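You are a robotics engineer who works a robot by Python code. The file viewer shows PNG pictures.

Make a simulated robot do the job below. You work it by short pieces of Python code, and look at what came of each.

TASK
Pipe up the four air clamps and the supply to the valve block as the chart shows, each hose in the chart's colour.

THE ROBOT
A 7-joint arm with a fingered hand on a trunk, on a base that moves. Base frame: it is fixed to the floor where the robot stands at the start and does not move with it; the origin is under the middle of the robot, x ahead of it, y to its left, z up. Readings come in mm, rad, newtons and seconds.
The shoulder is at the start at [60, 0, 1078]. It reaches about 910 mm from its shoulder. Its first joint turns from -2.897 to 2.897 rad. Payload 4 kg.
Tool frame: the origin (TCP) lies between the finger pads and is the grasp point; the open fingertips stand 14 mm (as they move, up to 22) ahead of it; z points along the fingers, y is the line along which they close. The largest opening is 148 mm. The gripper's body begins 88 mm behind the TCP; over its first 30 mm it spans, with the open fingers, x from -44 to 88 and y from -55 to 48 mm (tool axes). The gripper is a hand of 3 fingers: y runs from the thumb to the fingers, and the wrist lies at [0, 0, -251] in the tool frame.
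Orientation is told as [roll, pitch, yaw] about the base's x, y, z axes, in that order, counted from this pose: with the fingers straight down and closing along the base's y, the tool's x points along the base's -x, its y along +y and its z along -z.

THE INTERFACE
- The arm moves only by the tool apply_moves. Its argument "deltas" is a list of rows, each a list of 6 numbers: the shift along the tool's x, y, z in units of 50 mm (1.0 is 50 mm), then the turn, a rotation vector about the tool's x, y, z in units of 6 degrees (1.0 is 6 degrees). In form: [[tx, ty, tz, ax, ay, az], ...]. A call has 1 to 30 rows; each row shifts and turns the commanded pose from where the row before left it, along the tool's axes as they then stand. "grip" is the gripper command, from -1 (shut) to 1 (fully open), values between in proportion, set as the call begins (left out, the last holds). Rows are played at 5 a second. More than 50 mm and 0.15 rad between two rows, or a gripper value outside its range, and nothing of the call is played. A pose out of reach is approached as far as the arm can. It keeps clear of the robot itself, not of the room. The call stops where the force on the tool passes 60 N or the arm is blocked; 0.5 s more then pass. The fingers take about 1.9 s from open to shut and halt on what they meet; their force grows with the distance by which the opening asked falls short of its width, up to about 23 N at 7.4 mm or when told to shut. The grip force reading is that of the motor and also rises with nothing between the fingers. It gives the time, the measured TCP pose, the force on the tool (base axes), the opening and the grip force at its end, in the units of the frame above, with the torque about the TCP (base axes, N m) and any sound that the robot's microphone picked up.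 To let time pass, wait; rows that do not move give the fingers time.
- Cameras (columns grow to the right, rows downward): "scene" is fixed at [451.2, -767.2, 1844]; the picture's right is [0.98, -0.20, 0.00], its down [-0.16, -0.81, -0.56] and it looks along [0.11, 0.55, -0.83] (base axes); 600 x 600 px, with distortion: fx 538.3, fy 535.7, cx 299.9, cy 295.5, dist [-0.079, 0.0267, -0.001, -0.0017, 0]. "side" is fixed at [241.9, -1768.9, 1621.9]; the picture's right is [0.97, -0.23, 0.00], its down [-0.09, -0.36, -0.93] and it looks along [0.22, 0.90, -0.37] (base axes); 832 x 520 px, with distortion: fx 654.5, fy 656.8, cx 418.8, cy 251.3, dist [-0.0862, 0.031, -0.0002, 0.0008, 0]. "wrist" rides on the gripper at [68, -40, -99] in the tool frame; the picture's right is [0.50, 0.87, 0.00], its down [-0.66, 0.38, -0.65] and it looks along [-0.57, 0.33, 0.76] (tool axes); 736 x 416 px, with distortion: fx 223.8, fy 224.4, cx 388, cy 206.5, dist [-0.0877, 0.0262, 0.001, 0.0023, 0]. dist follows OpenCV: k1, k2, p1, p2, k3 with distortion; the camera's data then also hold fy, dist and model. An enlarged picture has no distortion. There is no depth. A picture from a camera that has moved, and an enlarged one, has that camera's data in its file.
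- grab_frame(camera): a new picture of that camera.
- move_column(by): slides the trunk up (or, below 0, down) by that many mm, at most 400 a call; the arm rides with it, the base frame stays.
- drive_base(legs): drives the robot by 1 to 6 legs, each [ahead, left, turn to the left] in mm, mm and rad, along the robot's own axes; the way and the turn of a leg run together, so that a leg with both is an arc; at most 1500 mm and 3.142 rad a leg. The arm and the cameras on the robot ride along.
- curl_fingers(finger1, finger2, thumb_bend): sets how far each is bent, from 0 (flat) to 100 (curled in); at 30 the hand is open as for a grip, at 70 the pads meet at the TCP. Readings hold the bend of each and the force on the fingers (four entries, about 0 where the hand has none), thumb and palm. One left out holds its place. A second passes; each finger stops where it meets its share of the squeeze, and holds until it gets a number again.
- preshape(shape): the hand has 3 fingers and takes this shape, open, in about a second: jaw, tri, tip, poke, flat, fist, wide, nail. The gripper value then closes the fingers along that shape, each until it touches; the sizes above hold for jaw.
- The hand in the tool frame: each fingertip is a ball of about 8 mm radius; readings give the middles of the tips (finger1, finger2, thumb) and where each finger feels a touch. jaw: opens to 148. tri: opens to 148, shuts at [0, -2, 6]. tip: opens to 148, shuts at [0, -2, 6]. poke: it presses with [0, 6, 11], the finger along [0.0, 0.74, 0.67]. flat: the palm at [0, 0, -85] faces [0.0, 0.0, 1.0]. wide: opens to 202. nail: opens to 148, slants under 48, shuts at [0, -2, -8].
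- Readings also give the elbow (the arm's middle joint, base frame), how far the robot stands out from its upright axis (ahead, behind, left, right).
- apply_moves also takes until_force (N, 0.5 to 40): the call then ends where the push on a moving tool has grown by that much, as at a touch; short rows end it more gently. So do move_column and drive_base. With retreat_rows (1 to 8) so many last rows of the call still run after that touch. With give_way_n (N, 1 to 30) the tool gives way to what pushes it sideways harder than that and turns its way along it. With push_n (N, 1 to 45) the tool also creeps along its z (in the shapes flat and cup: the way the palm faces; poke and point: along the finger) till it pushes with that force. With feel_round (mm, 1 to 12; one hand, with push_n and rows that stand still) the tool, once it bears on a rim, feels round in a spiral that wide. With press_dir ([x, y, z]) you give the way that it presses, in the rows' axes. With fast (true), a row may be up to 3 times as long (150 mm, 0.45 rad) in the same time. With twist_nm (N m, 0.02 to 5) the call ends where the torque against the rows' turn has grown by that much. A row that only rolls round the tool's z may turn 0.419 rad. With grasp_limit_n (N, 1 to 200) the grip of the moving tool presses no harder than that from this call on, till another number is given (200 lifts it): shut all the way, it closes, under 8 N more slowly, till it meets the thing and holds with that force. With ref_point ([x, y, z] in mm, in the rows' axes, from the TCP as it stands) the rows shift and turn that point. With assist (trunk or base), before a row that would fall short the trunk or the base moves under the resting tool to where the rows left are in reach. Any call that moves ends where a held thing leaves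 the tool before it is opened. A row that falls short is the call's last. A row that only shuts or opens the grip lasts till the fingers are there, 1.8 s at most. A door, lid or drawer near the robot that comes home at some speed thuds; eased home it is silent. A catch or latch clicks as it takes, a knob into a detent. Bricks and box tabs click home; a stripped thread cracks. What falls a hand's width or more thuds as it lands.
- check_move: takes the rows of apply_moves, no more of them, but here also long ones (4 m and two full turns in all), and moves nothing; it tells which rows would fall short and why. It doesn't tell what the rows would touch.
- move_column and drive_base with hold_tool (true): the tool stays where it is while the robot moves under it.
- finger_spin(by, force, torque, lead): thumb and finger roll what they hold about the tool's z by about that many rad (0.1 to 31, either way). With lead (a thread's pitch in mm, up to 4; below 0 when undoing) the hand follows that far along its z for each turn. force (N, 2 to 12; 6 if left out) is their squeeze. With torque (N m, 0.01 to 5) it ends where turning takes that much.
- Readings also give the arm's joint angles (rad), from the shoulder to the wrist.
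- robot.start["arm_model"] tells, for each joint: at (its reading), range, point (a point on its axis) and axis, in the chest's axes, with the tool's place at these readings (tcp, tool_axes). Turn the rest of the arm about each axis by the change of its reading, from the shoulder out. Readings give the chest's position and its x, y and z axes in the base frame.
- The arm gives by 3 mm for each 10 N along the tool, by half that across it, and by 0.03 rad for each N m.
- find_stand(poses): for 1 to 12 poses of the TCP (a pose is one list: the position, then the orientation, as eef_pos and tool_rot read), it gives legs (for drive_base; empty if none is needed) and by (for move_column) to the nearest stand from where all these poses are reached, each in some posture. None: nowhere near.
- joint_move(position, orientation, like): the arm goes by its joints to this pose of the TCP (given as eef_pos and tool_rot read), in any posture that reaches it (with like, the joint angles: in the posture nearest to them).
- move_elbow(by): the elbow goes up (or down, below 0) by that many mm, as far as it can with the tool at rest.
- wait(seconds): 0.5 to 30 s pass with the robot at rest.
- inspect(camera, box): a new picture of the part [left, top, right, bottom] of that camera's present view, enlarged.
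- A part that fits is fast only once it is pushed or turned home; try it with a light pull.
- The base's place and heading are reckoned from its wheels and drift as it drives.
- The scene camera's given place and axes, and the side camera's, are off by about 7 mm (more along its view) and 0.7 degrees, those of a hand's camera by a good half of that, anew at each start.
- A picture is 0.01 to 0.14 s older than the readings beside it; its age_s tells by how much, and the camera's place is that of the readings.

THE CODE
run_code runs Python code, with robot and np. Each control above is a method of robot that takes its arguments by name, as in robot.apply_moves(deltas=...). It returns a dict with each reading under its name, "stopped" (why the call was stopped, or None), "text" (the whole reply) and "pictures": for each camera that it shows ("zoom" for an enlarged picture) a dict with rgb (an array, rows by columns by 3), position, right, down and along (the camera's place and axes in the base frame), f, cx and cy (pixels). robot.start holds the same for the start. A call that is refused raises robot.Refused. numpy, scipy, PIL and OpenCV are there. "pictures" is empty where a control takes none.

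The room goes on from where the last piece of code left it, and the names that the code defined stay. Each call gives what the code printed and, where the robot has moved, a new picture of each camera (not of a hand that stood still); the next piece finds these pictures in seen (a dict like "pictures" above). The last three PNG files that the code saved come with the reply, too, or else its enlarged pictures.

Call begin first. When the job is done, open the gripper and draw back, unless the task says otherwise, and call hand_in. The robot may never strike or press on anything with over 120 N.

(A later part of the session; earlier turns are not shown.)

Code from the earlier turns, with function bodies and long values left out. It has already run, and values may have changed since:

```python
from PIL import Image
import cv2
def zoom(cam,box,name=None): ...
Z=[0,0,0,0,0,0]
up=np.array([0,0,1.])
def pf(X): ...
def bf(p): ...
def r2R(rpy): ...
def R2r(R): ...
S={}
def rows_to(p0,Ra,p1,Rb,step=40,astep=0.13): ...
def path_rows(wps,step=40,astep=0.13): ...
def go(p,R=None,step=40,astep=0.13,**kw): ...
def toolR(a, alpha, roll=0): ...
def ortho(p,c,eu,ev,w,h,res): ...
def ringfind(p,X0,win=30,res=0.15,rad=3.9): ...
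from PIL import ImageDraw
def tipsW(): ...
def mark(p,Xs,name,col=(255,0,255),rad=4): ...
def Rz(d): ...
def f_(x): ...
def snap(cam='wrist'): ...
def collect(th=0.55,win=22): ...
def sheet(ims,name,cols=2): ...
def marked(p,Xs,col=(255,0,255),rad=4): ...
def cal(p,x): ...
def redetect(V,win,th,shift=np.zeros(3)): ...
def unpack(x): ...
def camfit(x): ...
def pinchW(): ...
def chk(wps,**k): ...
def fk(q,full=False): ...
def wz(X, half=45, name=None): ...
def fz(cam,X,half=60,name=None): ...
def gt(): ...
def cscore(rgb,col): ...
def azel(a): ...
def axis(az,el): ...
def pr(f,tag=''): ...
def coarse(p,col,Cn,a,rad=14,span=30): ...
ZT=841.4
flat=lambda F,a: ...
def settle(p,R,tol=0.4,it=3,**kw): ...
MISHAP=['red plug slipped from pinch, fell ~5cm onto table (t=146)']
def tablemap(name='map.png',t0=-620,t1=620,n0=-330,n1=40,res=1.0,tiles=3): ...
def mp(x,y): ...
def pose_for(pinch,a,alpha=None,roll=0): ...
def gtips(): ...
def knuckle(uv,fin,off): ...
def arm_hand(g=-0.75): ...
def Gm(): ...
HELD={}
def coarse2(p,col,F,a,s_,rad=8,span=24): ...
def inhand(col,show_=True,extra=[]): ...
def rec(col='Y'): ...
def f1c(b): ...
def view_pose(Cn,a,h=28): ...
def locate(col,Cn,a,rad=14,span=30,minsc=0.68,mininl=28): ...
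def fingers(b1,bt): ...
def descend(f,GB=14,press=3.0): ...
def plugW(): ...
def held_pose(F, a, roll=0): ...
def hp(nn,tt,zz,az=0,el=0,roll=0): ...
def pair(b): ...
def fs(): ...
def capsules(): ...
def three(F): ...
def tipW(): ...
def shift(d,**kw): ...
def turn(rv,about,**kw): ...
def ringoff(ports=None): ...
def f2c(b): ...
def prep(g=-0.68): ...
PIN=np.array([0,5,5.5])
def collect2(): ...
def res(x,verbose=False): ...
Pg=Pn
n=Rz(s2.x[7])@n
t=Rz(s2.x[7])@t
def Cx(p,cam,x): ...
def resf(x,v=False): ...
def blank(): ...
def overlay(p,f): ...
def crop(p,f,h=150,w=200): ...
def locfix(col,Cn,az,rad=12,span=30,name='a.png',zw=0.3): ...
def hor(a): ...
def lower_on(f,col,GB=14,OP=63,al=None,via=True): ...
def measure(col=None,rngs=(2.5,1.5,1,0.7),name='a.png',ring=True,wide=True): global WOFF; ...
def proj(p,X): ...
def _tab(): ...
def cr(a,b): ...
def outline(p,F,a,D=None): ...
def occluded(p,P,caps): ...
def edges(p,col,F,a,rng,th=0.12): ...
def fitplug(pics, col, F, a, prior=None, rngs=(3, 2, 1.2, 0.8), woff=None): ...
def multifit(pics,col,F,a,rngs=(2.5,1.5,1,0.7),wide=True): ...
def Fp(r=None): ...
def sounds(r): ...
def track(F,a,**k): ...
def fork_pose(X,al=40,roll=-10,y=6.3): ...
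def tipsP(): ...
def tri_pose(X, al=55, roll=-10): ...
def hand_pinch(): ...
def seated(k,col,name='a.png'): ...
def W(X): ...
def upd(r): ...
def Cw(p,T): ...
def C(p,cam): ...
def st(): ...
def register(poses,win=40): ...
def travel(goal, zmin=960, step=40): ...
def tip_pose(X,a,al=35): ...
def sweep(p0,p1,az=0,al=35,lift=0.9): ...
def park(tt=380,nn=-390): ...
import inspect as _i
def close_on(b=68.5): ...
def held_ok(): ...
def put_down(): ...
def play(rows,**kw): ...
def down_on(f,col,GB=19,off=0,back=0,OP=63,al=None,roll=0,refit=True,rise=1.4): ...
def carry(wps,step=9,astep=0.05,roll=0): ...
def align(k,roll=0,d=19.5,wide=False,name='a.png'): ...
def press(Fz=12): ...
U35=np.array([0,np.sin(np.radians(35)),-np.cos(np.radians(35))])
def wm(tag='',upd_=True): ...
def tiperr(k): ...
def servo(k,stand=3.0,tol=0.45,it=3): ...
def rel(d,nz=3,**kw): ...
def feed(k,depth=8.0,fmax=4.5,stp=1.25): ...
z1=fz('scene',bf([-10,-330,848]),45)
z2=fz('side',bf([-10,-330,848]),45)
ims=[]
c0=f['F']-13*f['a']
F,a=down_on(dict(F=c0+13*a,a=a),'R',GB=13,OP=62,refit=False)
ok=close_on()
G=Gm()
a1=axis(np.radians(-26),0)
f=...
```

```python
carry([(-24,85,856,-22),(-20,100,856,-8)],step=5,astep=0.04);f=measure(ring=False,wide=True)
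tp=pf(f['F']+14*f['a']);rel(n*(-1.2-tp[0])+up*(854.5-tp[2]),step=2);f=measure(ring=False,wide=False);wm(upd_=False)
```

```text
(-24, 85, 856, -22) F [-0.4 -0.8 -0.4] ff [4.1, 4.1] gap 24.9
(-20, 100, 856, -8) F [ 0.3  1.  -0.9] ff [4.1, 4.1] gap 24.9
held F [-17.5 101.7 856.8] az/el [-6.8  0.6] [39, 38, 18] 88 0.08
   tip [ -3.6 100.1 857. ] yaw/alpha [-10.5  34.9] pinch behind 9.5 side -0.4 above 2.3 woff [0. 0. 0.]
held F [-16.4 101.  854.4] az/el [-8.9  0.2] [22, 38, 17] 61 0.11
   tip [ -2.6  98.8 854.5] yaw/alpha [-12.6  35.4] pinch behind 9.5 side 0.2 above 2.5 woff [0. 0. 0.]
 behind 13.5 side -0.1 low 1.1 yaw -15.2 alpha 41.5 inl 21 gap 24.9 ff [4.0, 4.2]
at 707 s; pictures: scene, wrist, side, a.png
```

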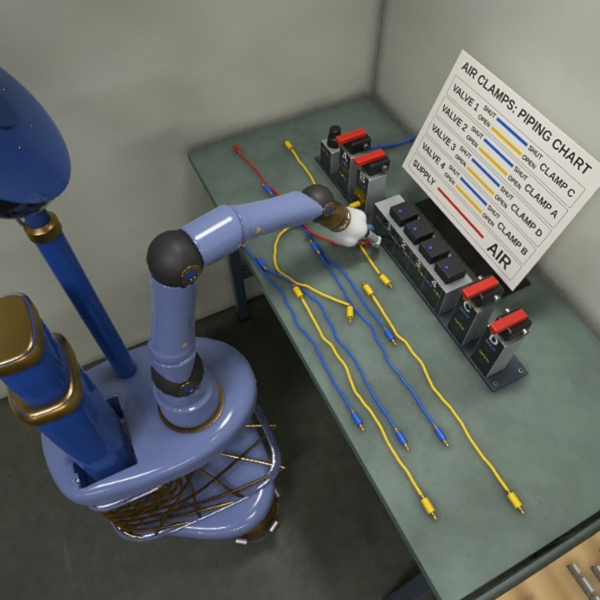

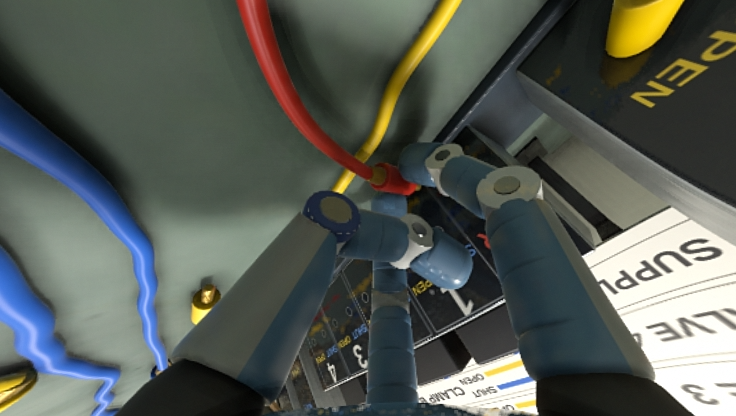

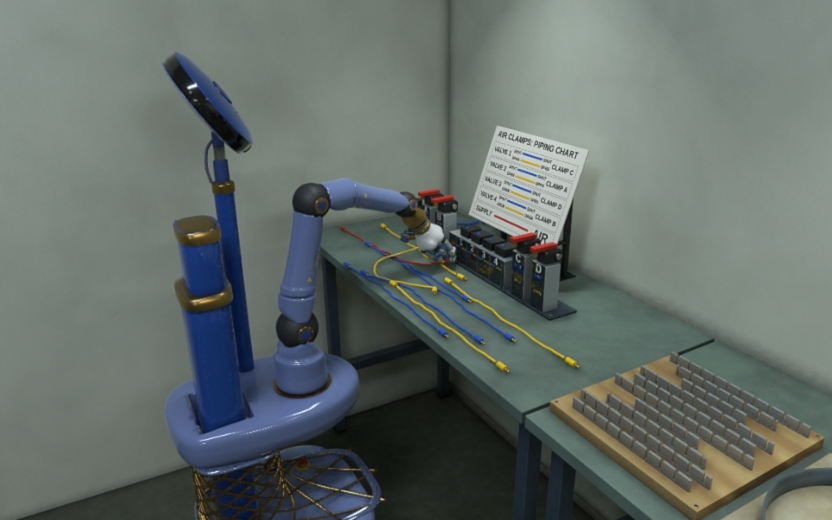

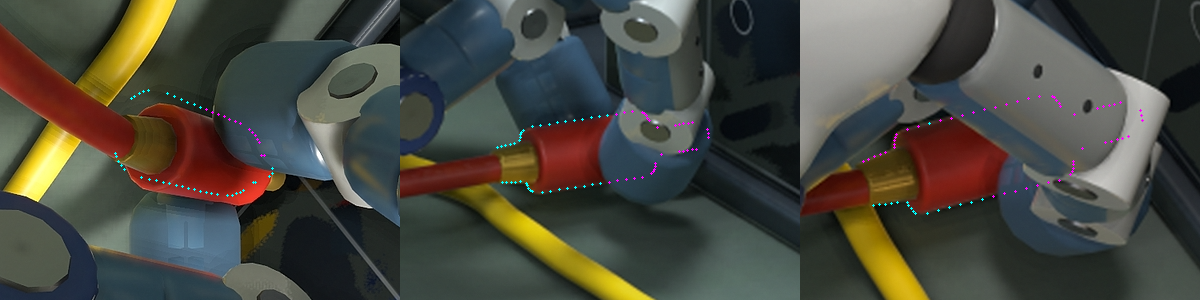

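```python
HW={}
def wm(tag='',sync=False,multi=False):
    if not HW: HW.update(F=HELD['F'].copy(),a=HELD['a'].copy())
    G=Gm();F=S['p']+G@HW['F'];a=G@HW['a'];z=wz(F-8*a,36);z['cam']='wrist';z['caps']=capsules();c0=F-13*a;v=c0-z['position'];v/=np.linalg.norm(v);pin=S['p']+G@PIN
    s_=np.cross(up,a);s_/=np.linalg.norm(s_);u_=np.cross(a,s_);f=None
    def pri(F_,a_):
        q=G.T@(F_+((pin-F_)@a_)*a_-pin);return [q[0]*0.25]
    for dz,yw,pt in ([(0,0,0),(2,0,0),(-2,0,0),(0,10,0),(0,-10,0),(0,0,10),(0,0,-10)] if multi else [(0,0,0)]):
        a2=a+np.tan(np.radians(yw))*s_+np.tan(np.radians(pt))*u_;a2/=np.linalg.norm(a2)
        f_=fitplug([z],HELD['col'],c0+dz*u_+13*a2,a2,prior=pri,rngs=(2.5,1.5,1,0.7))
        if f is None or f_['inl']>f['inl']: f=f_
    Fg=G.T@(f['F']-S['p']);ag=G.T@f['a'];s=(PIN-Fg)@ag;q=Fg+s*ag-PIN;g=gtips()
    print(tag,'behind %.1f side %.1f low %.1f yaw %.1f alpha %.1f'%(-s,q[0],-q@U35,np.degrees(np.arcsin(ag[0])),np.degrees(np.arctan2(ag[2],ag[1]))),'inl',f['inl'],'gap %.1f'%np.linalg.norm(g[0]-g[1]),'ff',S['r']['finger forces'][:2],'F',Fp().round(1))
    if f['inl']>=15:
        HW.update(F=Fg,a=ag)
        if sync: HELD.update(F=Fg.copy(),a=ag.copy())
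    S['ov']=crop(z,f);return f
wm('start',multi=True);ims=[S['ov']]
rel(n*1.3)
for i in range(9):
    rel(-up*1.1);wm('tips z %s'%tipsW()[:2,2].round(1))
    if i%3==2: ims.append(S['ov'])
    if Fp()[2]>8 or min(S['r']['finger forces'][:2])<2: break
ims.append(S['ov']);ims.append(cv2.resize(fz('side',pinchW(),36)['rgb'],(480,300)));sheet(ims,'a.png',3)
```

```text
start behind 11.9 side 0.2 low 0.6 yaw -10.7 alpha 34.7 inl 37 gap 24.9 ff [4.0, 4.2] F [ 0.3 -0.1 -0.2]
tips z [854.2 855. ] behind 10.9 side 0.7 low 0.7 yaw -11.0 alpha 35.1 inl 37 gap 24.9 ff [4.2, 4.2] F [0.1 0.2 0. ]
tips z [852.7 853.5] behind 11.3 side 0.6 low 1.8 yaw -10.9 alpha 33.9 inl 35 gap 24.9 ff [4.3, 4.3] F [0.1 0.  0.1]
tips z [852.1 852.9] behind 11.5 side 0.1 low 2.0 yaw -14.5 alpha 37.5 inl 30 gap 24.9 ff [4.3, 4.5] F [ 0.3 -0.   0.7]
tips z [850.9 851.6] behind 11.1 side 0.1 low 1.3 yaw -14.6 alpha 36.6 inl 30 gap 24.7 ff [4.7, 4.9] F [0.  0.2 1.8]
tips z [850.6 851.3] behind 10.5 side 0.4 low 1.1 yaw -14.2 alpha 36.9 inl 30 gap 24.7 ff [5.1, 5.0] F [-1.   0.6  2.4]
tips z [850.4 851.1] behind 10.7 side 0.6 low 2.6 yaw -14.1 alpha 36.8 inl 28 gap 24.7 ff [5.1, 5.1] F [-0.6  0.2  2.9]
tips z [850.1 850.7] behind 10.9 side 0.2 low 2.0 yaw -14.5 alpha 35.3 inl 30 gap 24.7 ff [6.0, 5.1] F [-0.4  0.6  4.1]
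tips z [850.8 850.7] behind 10.4 side 0.1 low 1.0 yaw -13.9 alpha 35.9 inl 32 gap 25.0 ff [7.7, 5.6] F [-1.1  0.5  4.9]
tips z [850.3 850.2] behind 10.8 side -0.2 low 0.5 yaw -13.9 alpha 36.0 inl 30 gap 25.0 ff [10.1, 5.9] F [-1.7  0.9  6.7]
at 718 s; pictures: scene, wrist, side, a.png
```

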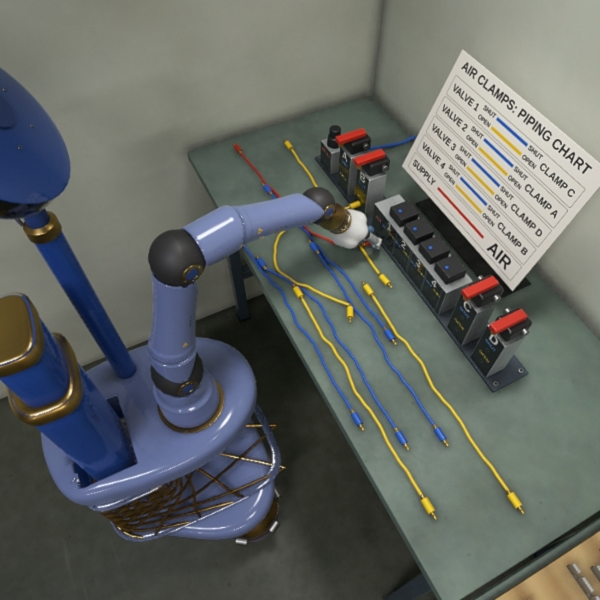

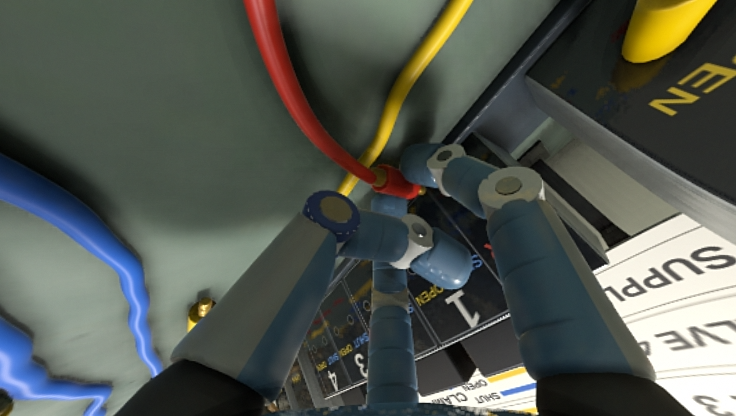

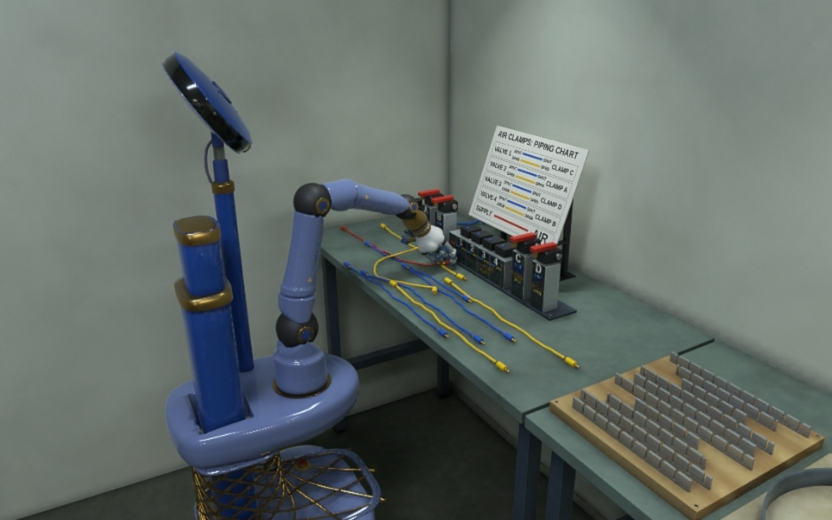

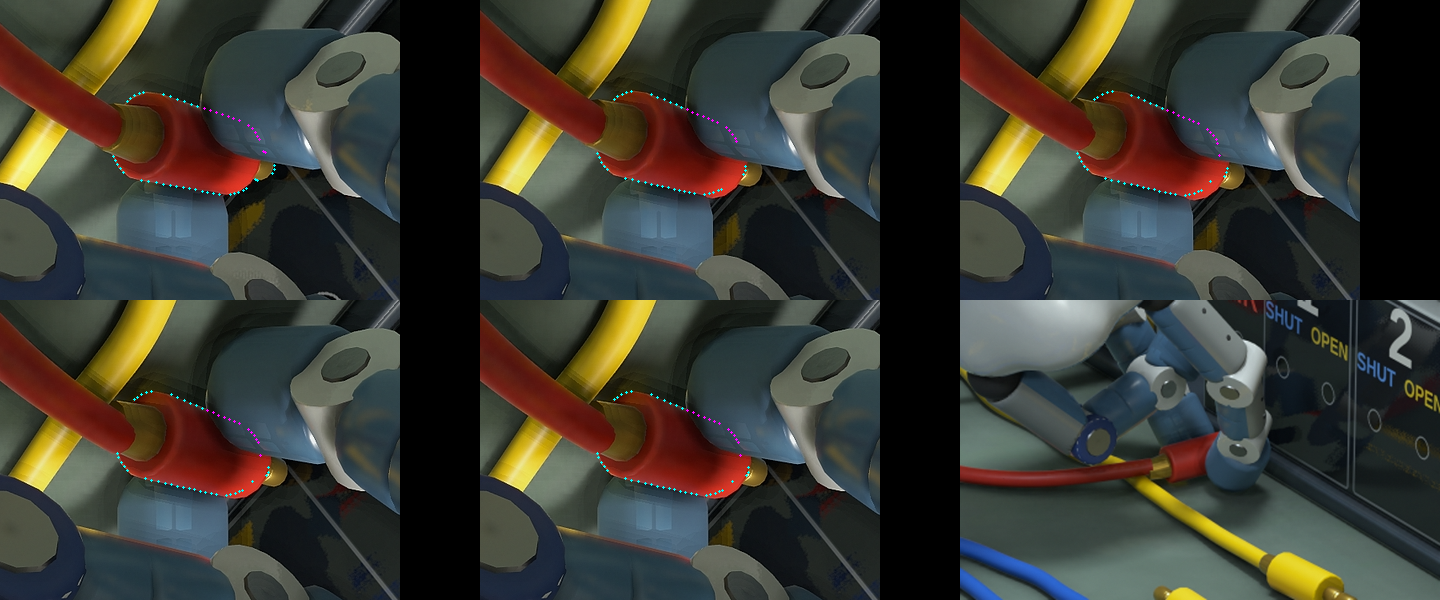

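```python
Ms=[]
for i in range(4):
    rel(up*0.7);w=C(snap(),'wrist');Ms.append((S['R'].T@(w['position']-S['p']),S['R'].T@np.stack([w['right'],w['down'],w['along']],1)))
    print(Ms[-1][0].round(2),Ms[-1][1][:,2].round(3),Fp().round(1))
f=measure(ring=False,wide=True)
```

```text
[ 57.19 -35.33 -93.28] [-0.564  0.335  0.754] [-0.9  0.   5.1]
[ 57.5  -35.26 -93.17] [-0.567  0.335  0.753] [-0.7  1.5  3.6]
[ 58.11 -35.29 -92.62] [-0.567  0.334  0.753] [-0.3  0.4  2.8]
[ 56.51 -36.61 -92.86] [-0.565  0.335  0.754] [-1.2  0.3  2. ]
held F [-13.7 102.5 851.2] az/el [-5.9  4.8] [43, 39, 17] 91 0.09
   tip [2.000e-01 1.010e+02 8.524e+02] yaw/alpha [-9.4 30.8] pinch behind 8.2 side -0.2 above 0.7 woff [0. 0. 0.]
at 722 s; pictures: scene, wrist, side, a.png
```

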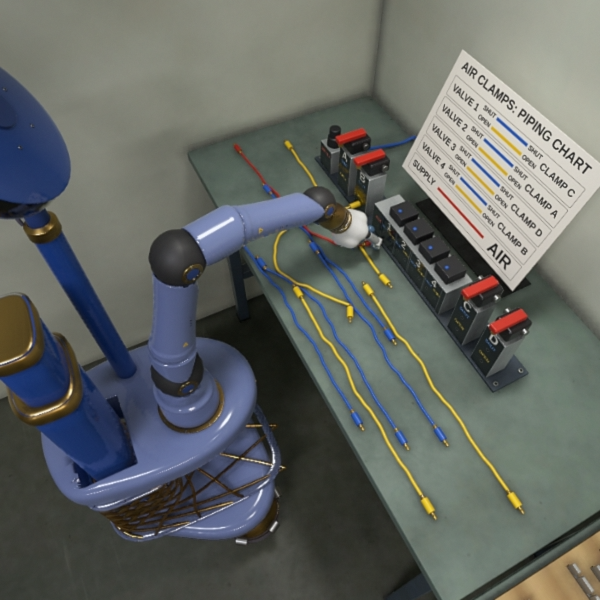

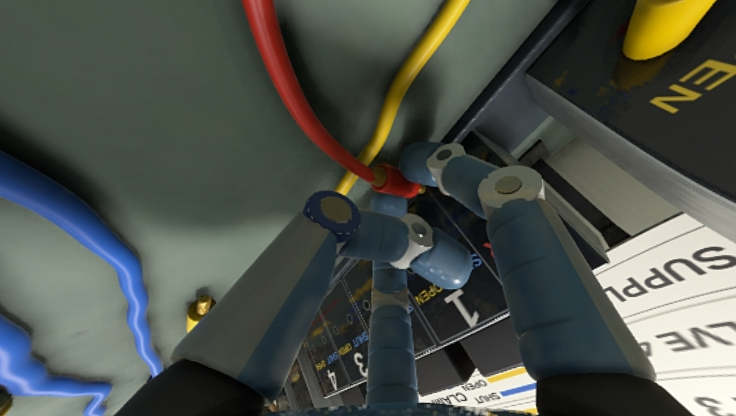

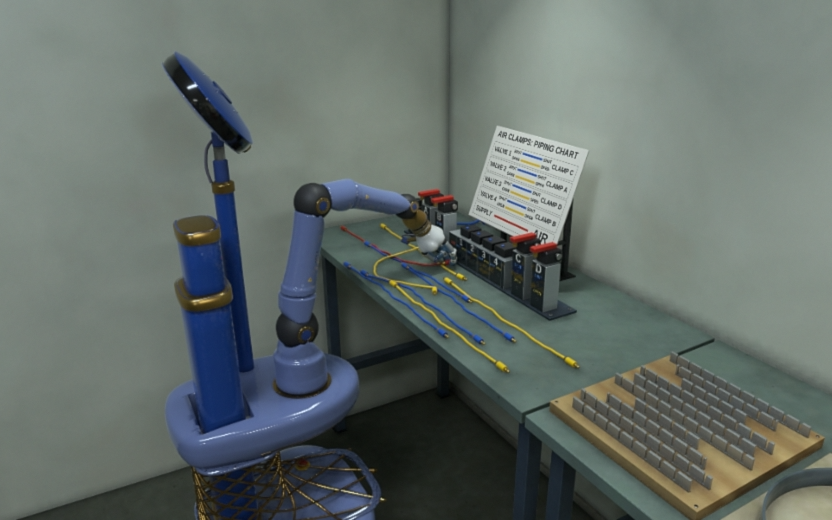

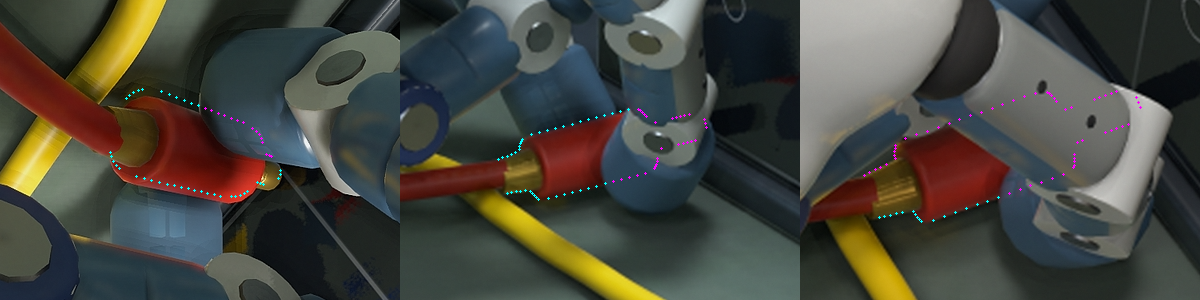

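```python
MP=np.mean([m[0] for m in Ms],0);U_,_,V_=np.linalg.svd(np.mean([m[1] for m in Ms],0));MR=U_@V_
def tie(z):
    z['position']=S['p']+S['R']@MP;A=S['R']@MR;z['right'],z['down'],z['along']=A[:,0],A[:,1],A[:,2];return z
src=_i.getsource(wm).replace("z=wz(F-8*a,36);","z=tie(wz(F-8*a,36));")
import linecache
def redef(src,nm):
    fn='redef_%s_%d'%(nm,len(linecache.cache));linecache.cache[fn]=(len(src),None,src.splitlines(True),fn);exec(compile(src,fn,'exec'),globals())
redef(src,'wm')
HW.clear();wm('before',multi=True);ims=[S['ov']]
rel(up*0.8);print(Fp().round(1));pair(64.5);print(S['r']['bend'],S['r']['finger forces'][:2]);wm('open',multi=True);ims.append(S['ov'])
pair(68.5);fs();print(Fp().round(1));wm('shut',multi=True);ims.append(S['ov'])
rel(up*6-n*1,step=2);rel(-n*6,step=3);wm('lifted',multi=True,sync=True);ims.append(S['ov']);sheet(ims,'b.png',4);f=measure(ring=False)
```

```text
before behind 10.6 side 0.7 low 0.1 yaw -9.1 alpha 30.4 inl 39 gap 25.4 ff [5.4, 4.8] F [-1.2  0.3  2. ]
[-0.  -0.   1.1]
[64.0, 66.0, 99.0] [0.8, 1.1]
open behind 15.3 side 1.2 low 1.5 yaw -22.8 alpha 27.9 inl 24 gap 29.5 ff [0.8, 1.1] F [-0.1 -0.   0.2]
G tips [[12.9, 8.0, 6.8], [-17.3, 8.4, 8.3], [-0.2, 28.4, -38.2]] ff [1.9, 1.9] 0.1 touch [[6.0, 3.7, 6.7], [-11.2, 8.6, 9.9], None]
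[-0.1  0.   0.3]
shut behind 10.8 side -1.8 low 0.3 yaw -17.9 alpha 30.9 inl 31 gap 30.2 ff [1.9, 1.9] F [-0.1  0.   0.3]
code63:22: RuntimeWarning: invalid value encountered in sqrt
  c=np.where(md==0,r/d,np.where((va-s_)*sg>0,-1,1)*np.cos(q));sn=np.where(md==0,q*np.sqrt(1-(r/d)**2),np.sin(q))
lifted behind 14.5 side -0.7 low 4.9 yaw -1.6 alpha 24.3 inl 11 gap 25.8 ff [0.1, 0.6] F [ 0.3 -0.1  0.3]
held F [-18.1  98.3 847.9] az/el [-21.   -3.4] [24, 42, 19] 69 0.1
   tip [ -5.1  93.3 847. ] yaw/alpha [-24.5  39.4] pinch behind 11.1 side -3.3 above 8.4 woff [0. 0. 0.]
at 731 s; pictures: scene, wrist, side, b.png, a.png
```

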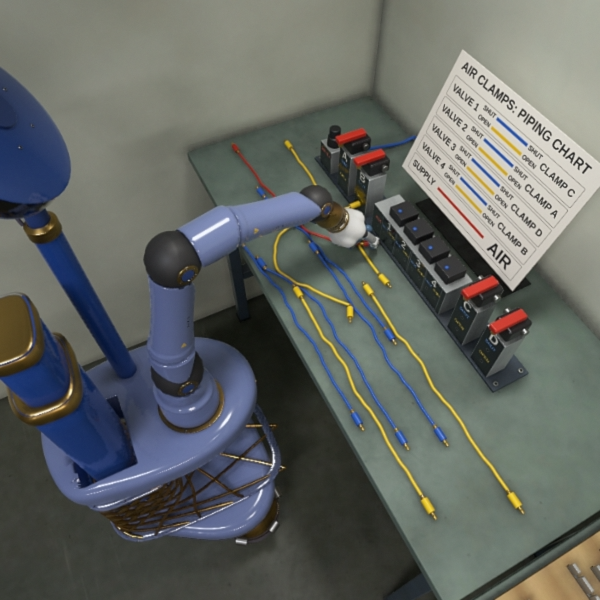

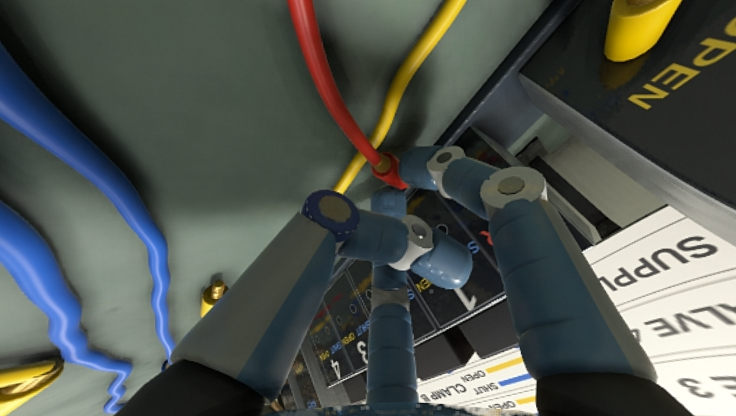

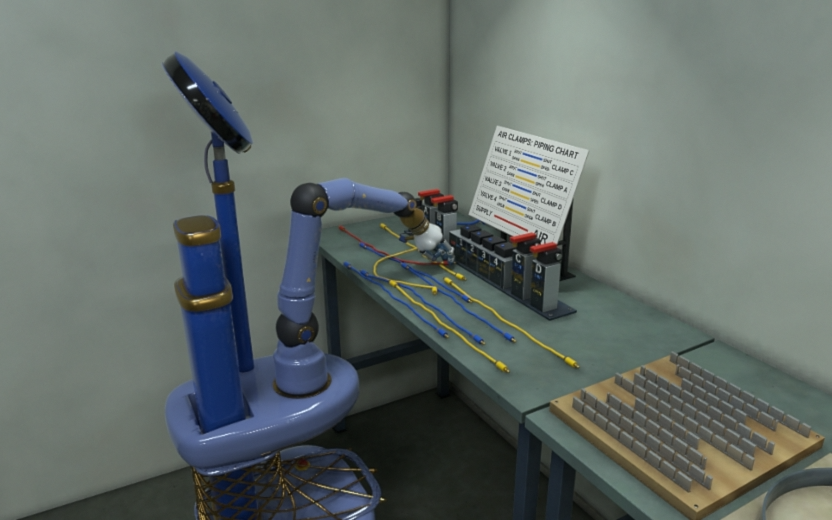

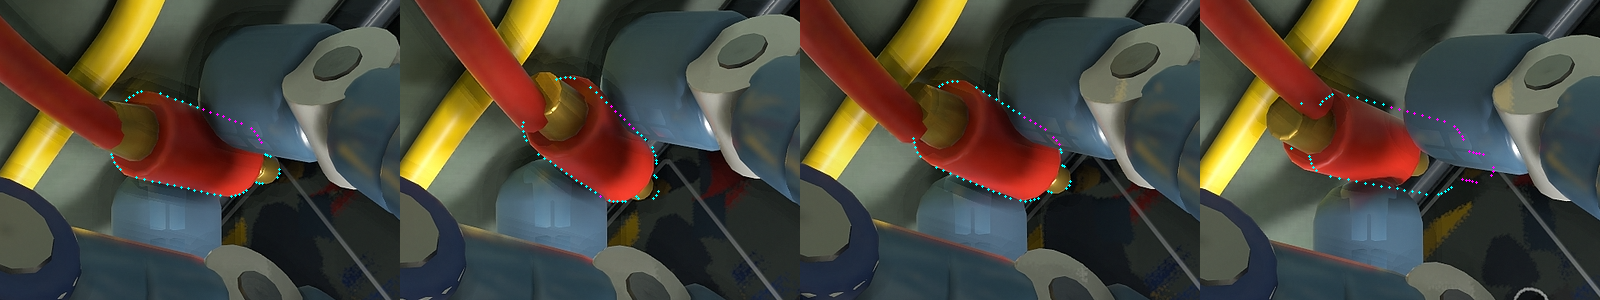

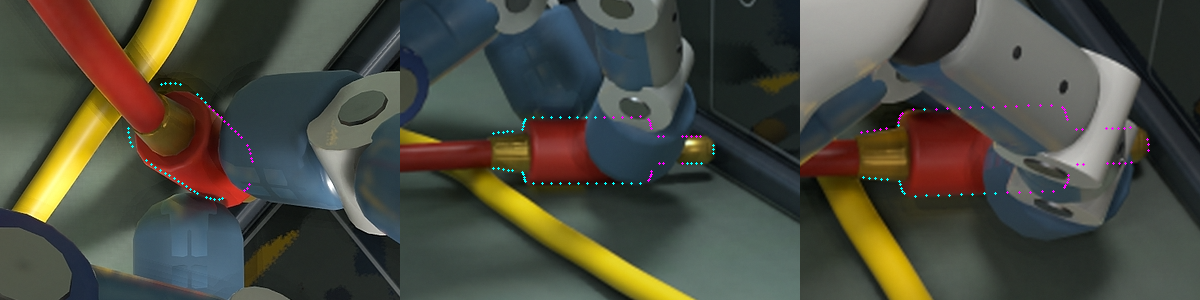

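```python
S['holding']=False;pair(61);shift(up*25-n*15,step=10);park()
f=locfix('R',bf([-30,98,850]),-40,rad=20,zw=0.02);tablemap(t0=-100,t1=600,n0=-300,n1=40,res=0.7,tiles=2)
```

```text
fix 0.81 F [-21.6  87.  847.9] az/el [-45.3  -2.7] [75, 72] 138 0.11
at 737 s; pictures: scene, wrist, side, a.png, map.png
```

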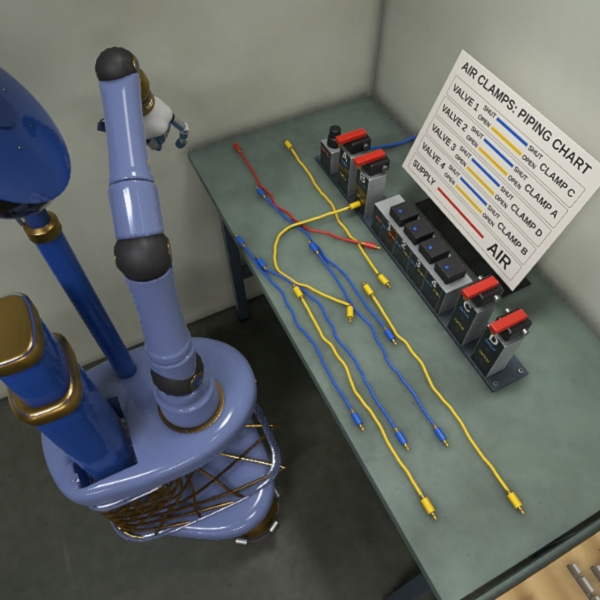

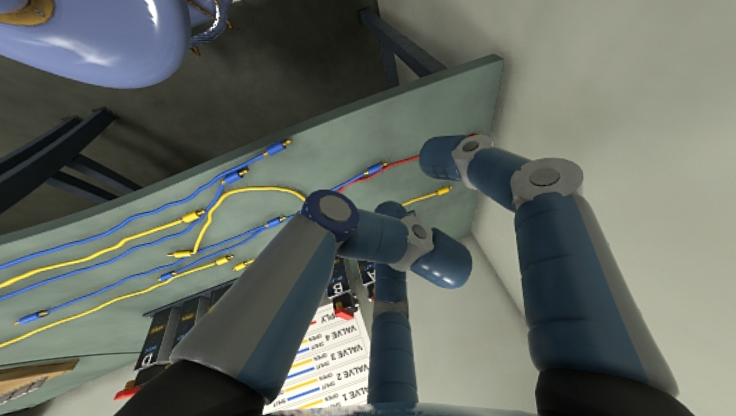

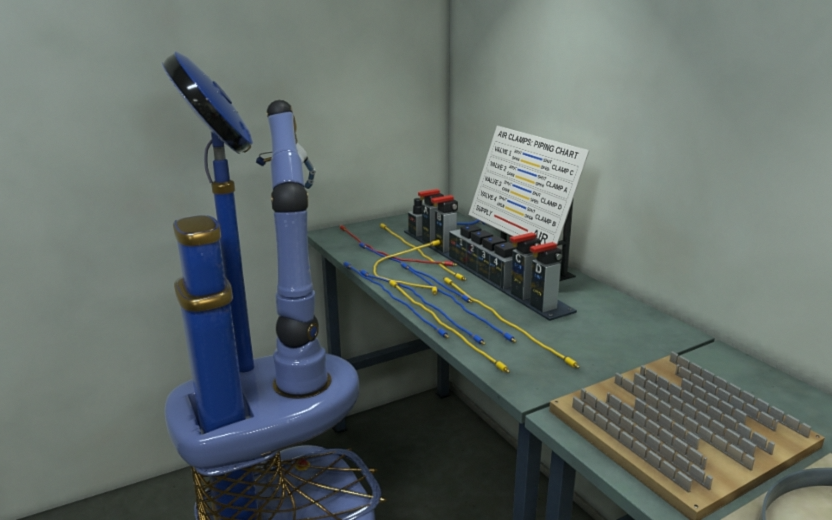

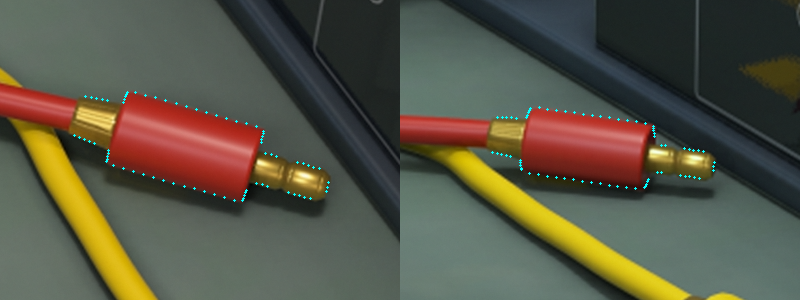

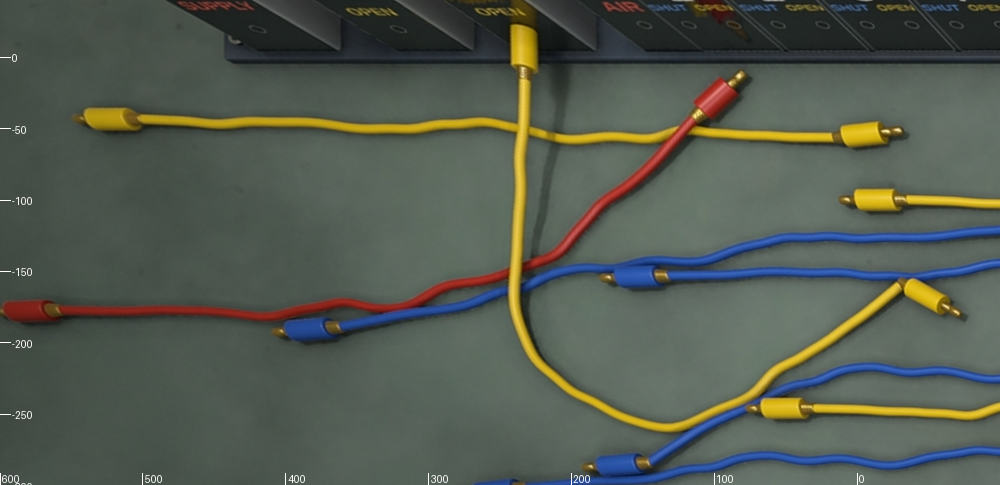

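```python
c0=f['F']-13*f['a'];a=axis(np.radians(-30),0)
F,a=down_on(dict(F=c0+13*a,a=a),'R',GB=14,OP=62.5,refit=False,al=42,rise=2.2)
ok=close_on()
G=Gm();a1=axis(np.radians(-36),0);HELD.update(F=G.T@(c0+13*a1-S['p']),a=G.T@a1)
if ok:
    rel(up*8-3*n,step=3);fs();f=measure(ring=False);HW.clear();wm(multi=True)
```

```text
down [[-16.5, 109.7, 849.0], [-36.8, 76.7, 848.8]] [ 0.4 -0.4  2.7] stopped in row 10: t
bend [67.0, 66.0] ff [10.8, 9.7] tips [[-23.9, 104.9, 850.2], [-33.9, 83.1, 849.6]] F [ 1.1 -0.3  4.1]
G tips [[11.2, 4.7, 6.2], [-12.7, 6.0, 8.3], [0.0, 28.8, -37.4]] ff [10.8, 9.7] 0.0 touch [[8.6, 4.1, 10.9], [-9.7, 4.3, 10.7], None]
G tips [[11.8, 2.8, 5.9], [-13.5, 5.8, 6.8], [0.0, 28.8, -37.4]] ff [8.0, 7.8] 0.0 touch [[6.0, 2.4, 7.2], [-6.9, 5.2, 7.9], None]
held F [-25.5  90.3 852.1] az/el [-31.6  -3.5] [33, 40, 26] 97 0.07
   tip [-13.6  82.9 851.3] yaw/alpha [-1.5 45.6] pinch behind 8.1 side 0.5 above 1.2 woff [0. 0. 0.]
 behind 9.4 side 0.3 low 2.3 yaw -0.2 alpha 44.3 inl 34 gap 25.5 ff [8.0, 7.8] F [ 0.1  0.3 -0.3]
at 751 s; pictures: scene, wrist, side, a.png
```

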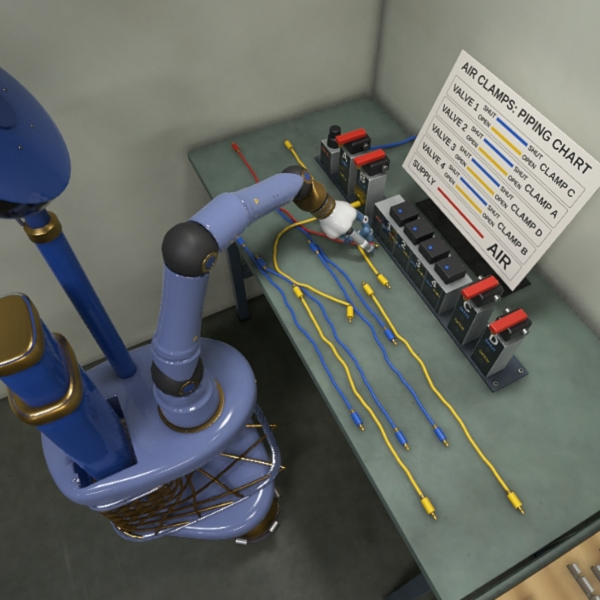

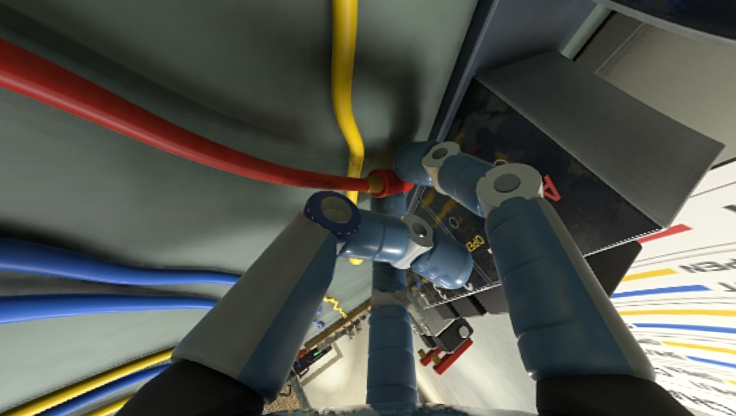

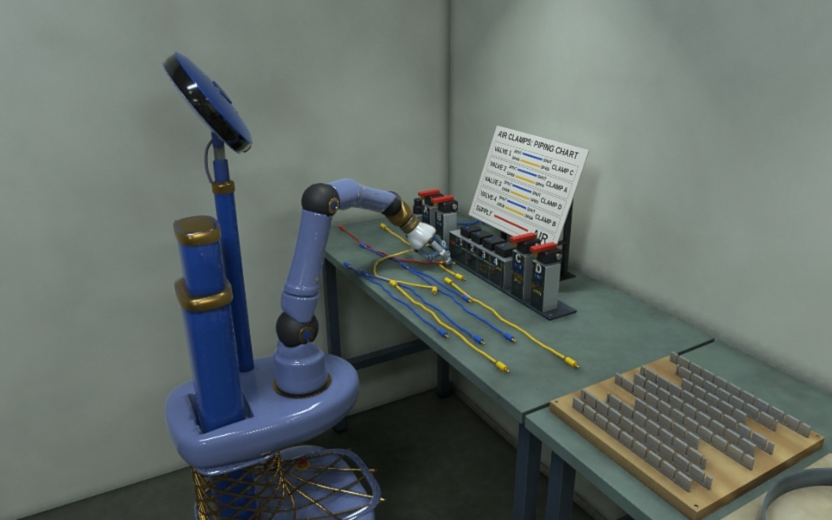

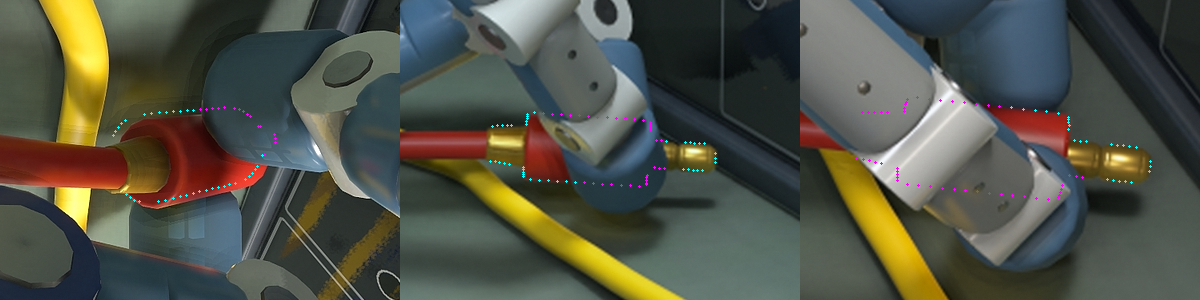

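```python
carry([(-26,95,857,-22),(-19,108,857,-8)],step=5,astep=0.04);wm(sync=True);f=measure(ring=False,wide=False)
tp=pf(f['F']+14*f['a']);rel(n*(-1.0-tp[0])+up*(854.5-tp[2]),step=2);wm('over');ims=[S['ov']]
for i in range(12):
    rel(-up*1.2);wm('tips z %s'%tipsW()[:2,2].round(1))
    if i%4==3: ims.append(S['ov'])
    if Fp()[2]>11 or min(S['r']['finger forces'][:2])<2: break
ims.append(S['ov']);ims.append(cv2.resize(fz('side',pinchW(),36)['rgb'],(480,300)));sheet(ims,'b.png',3)
```

```text
(-26, 95, 857, -22) F [-0.4  0.6 -0.9] ff [7.9, 7.8] gap 25.5
(-19, 108, 857, -8) F [ 0.2  0.  -0.3] ff [8.1, 7.9] gap 23.4
 behind 9.0 side 0.5 low 2.3 yaw -0.6 alpha 43.6 inl 31 gap 23.4 ff [8.1, 7.9] F [ 0.2  0.  -0.3]
held F [-17.  109.9 855.5] az/el [-9.5  0.2] [33, 38, 24] 83 0.08
   tip [ -3.2 107.6 855.5] yaw/alpha [-2.9 45.3] pinch behind 8.7 side 0.5 above 1.7 woff [0. 0. 0.]
over behind 8.6 side 0.7 low 2.8 yaw -1.6 alpha 44.1 inl 31 gap 23.4 ff [7.9, 7.7] F [-0.1  0.1 -0.1]
tips z [854.2 855.3] behind 9.1 side 0.4 low 4.1 yaw -6.2 alpha 45.6 inl 22 gap 23.4 ff [7.1, 6.9] F [-0.  -0.1 -0.1]
tips z [853.7 855.5] behind 7.8 side 1.2 low 3.9 yaw -1.0 alpha 41.1 inl 29 gap 23.2 ff [8.1, 7.3] F [-0.4  0.5  1.3]
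tips z [854.1 852.9] behind 6.0 side -0.1 low 8.0 yaw 11.7 alpha 24.7 inl 9 gap 23.1 ff [1.5, 1.8] F [-0.7  0.   1.3]
at 760 s; pictures: scene, wrist, side, a.png, b.png
```

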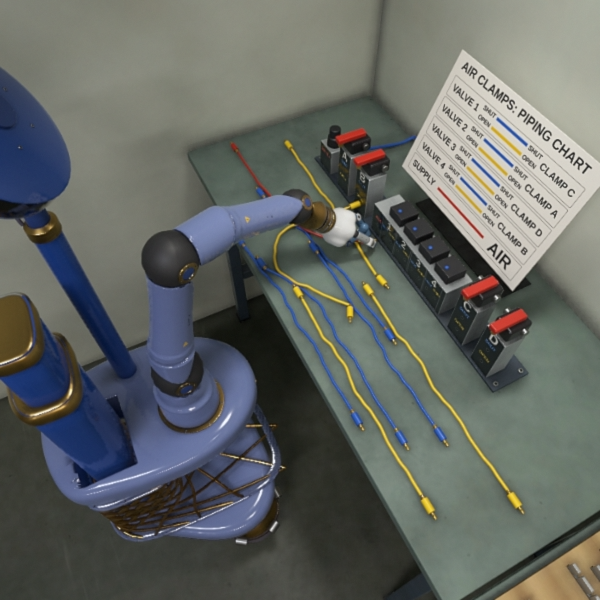

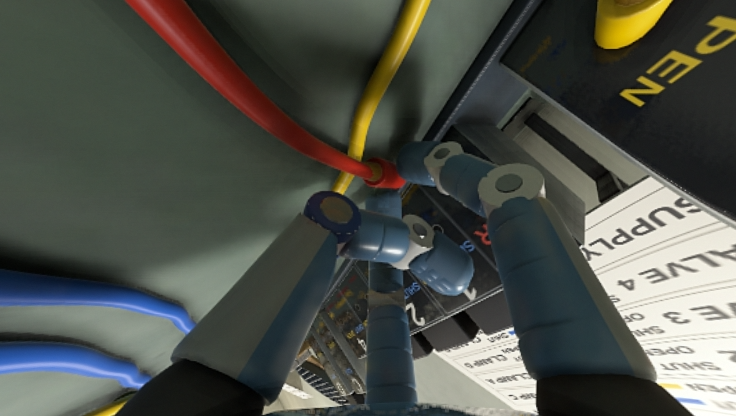

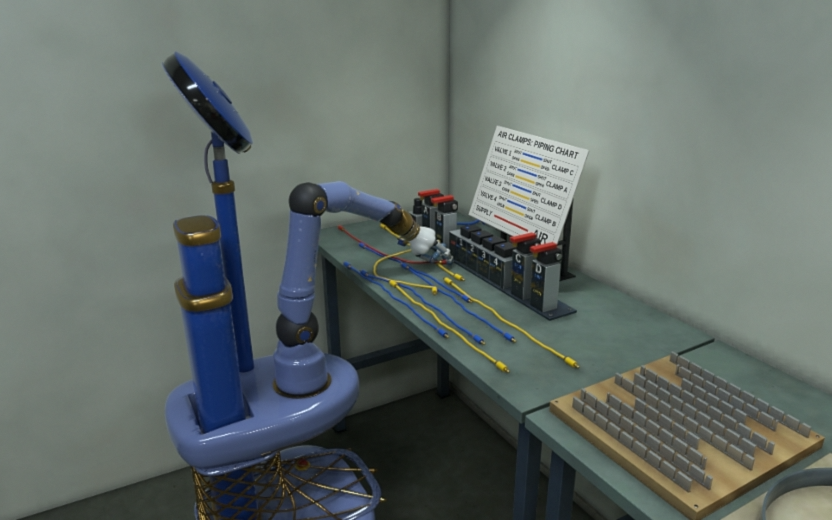

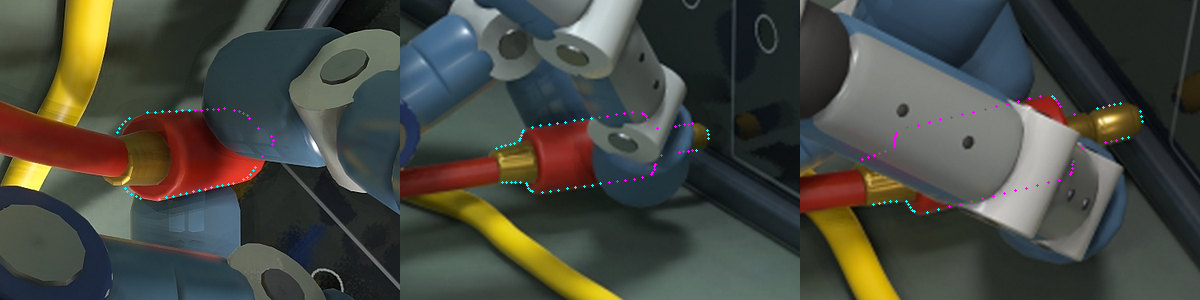

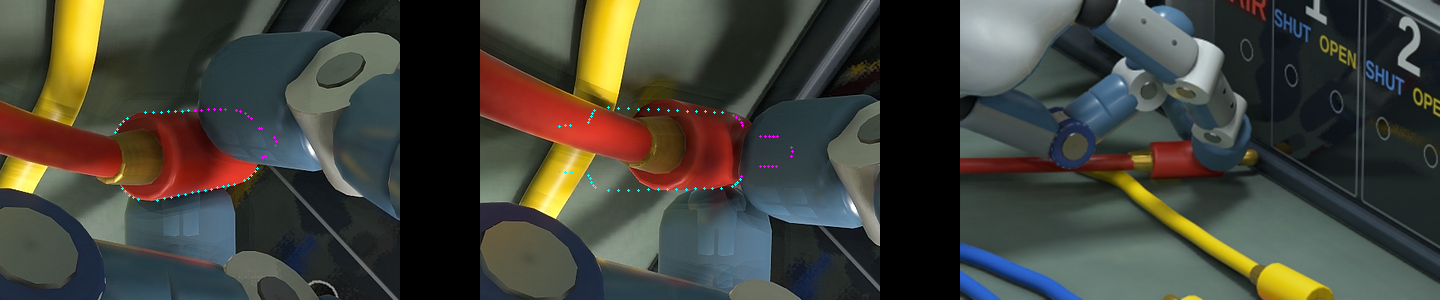

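```python
S['holding']=False;pair(61);shift(up*25-n*15,step=10)
X=Pg['BO']-16*n;travel(pose_for(X+up*25-5*n,n,35),zmin=930);go(*pose_for(X+up*1,n,35),step=8);settle(*pose_for(X+up*1,n,35),tol=0.8,it=1)
def ln(tag):
    r=S['r'];g=gtips();print(tag,'ff',r['finger forces'][:2],'gap %.1f'%np.linalg.norm(g[0]-g[1]),'mid',(tipsP()-pf(Pg['BO'])).round(1),'F',Fp().round(1),'grasp',r['grasp_force'])
def w5(s=0.6): upd(robot.wait(seconds=s))
for b in (63,64,65,66,67,68.5):
    pair(61);pair(b);w5();ln('61->%s'%b)
pair(61);pair(65.5);w5();ln('65.5');pair(68.5);ln('->68.5');w5(2);ln(' later');pair(70);ln('->70');w5(2);ln(' later')
pair(61);rel(up*0,grasp_limit_n=10);pair(68.5);w5();ln('lim10');rel(up*0,grasp_limit_n=200);w5(1);ln('lim200');pair(61)
```

```text
61->63 ff [0.1, 0.0] gap 37.4 mid [-10.4  -1.4   4.3] F [ 0.1  0.1 -0.1] grasp 0.1
61->64 ff [0.1, 0.0] gap 33.0 mid [-11.6  -1.5   4.1] F [-0.1  0.1  0.1] grasp 0.0
61->65 ff [0.1, 0.0] gap 30.2 mid [-12.8  -1.1   3.2] F [-0.2 -0.1 -0.2] grasp 0.1
61->66 ff [1.8, 1.1] gap 25.8 mid [-11.6  -0.4   3. ] F [-0.   0.9  1. ] grasp 1.3
61->67 ff [5.8, 4.6] gap 24.2 mid [-12.2  -2.2   1.2] F [2.7 0.9 1.8] grasp 5.7
61->68.5 ff [9.3, 8.6] gap 23.1 mid [-12.7   0.4   2.7] F [2.9 0.7 2.7] grasp 8.6
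65.5 ff [0.0, 0.0] gap 29.4 mid [-11.8  -1.6   3.2] F [-0.1  0.   0.1] grasp 0.0
->68.5 ff [8.6, 8.4] gap 23.2 mid [-13.8  -0.2   1.5] F [1.  0.5 2. ] grasp 8.6
 later ff [8.7, 8.3] gap 23.2 mid [-13.8  -0.3   1.5] F [2.9 0.4 3.7] grasp 8.2
->70 ff [9.2, 9.3] gap 23.4 mid [-13.    0.3   0.9] F [0.9 0.1 4.3] grasp 9.1
 later ff [9.2, 9.4] gap 24.2 mid [-13.1   0.7   1.1] F [-0.3 -0.3  4.4] grasp 9.1
lim10 ff [4.4, 4.1] gap 24.9 mid [-13.5  -0.5   1.5] F [1.3 0.2 1.7] grasp 4.5
lim200 ff [8.3, 6.3] gap 23.5 mid [-14.1   0.4   2.4] F [3.5 1.7 1.9] grasp 7.2
at 801 s; pictures: scene, wrist, side
```

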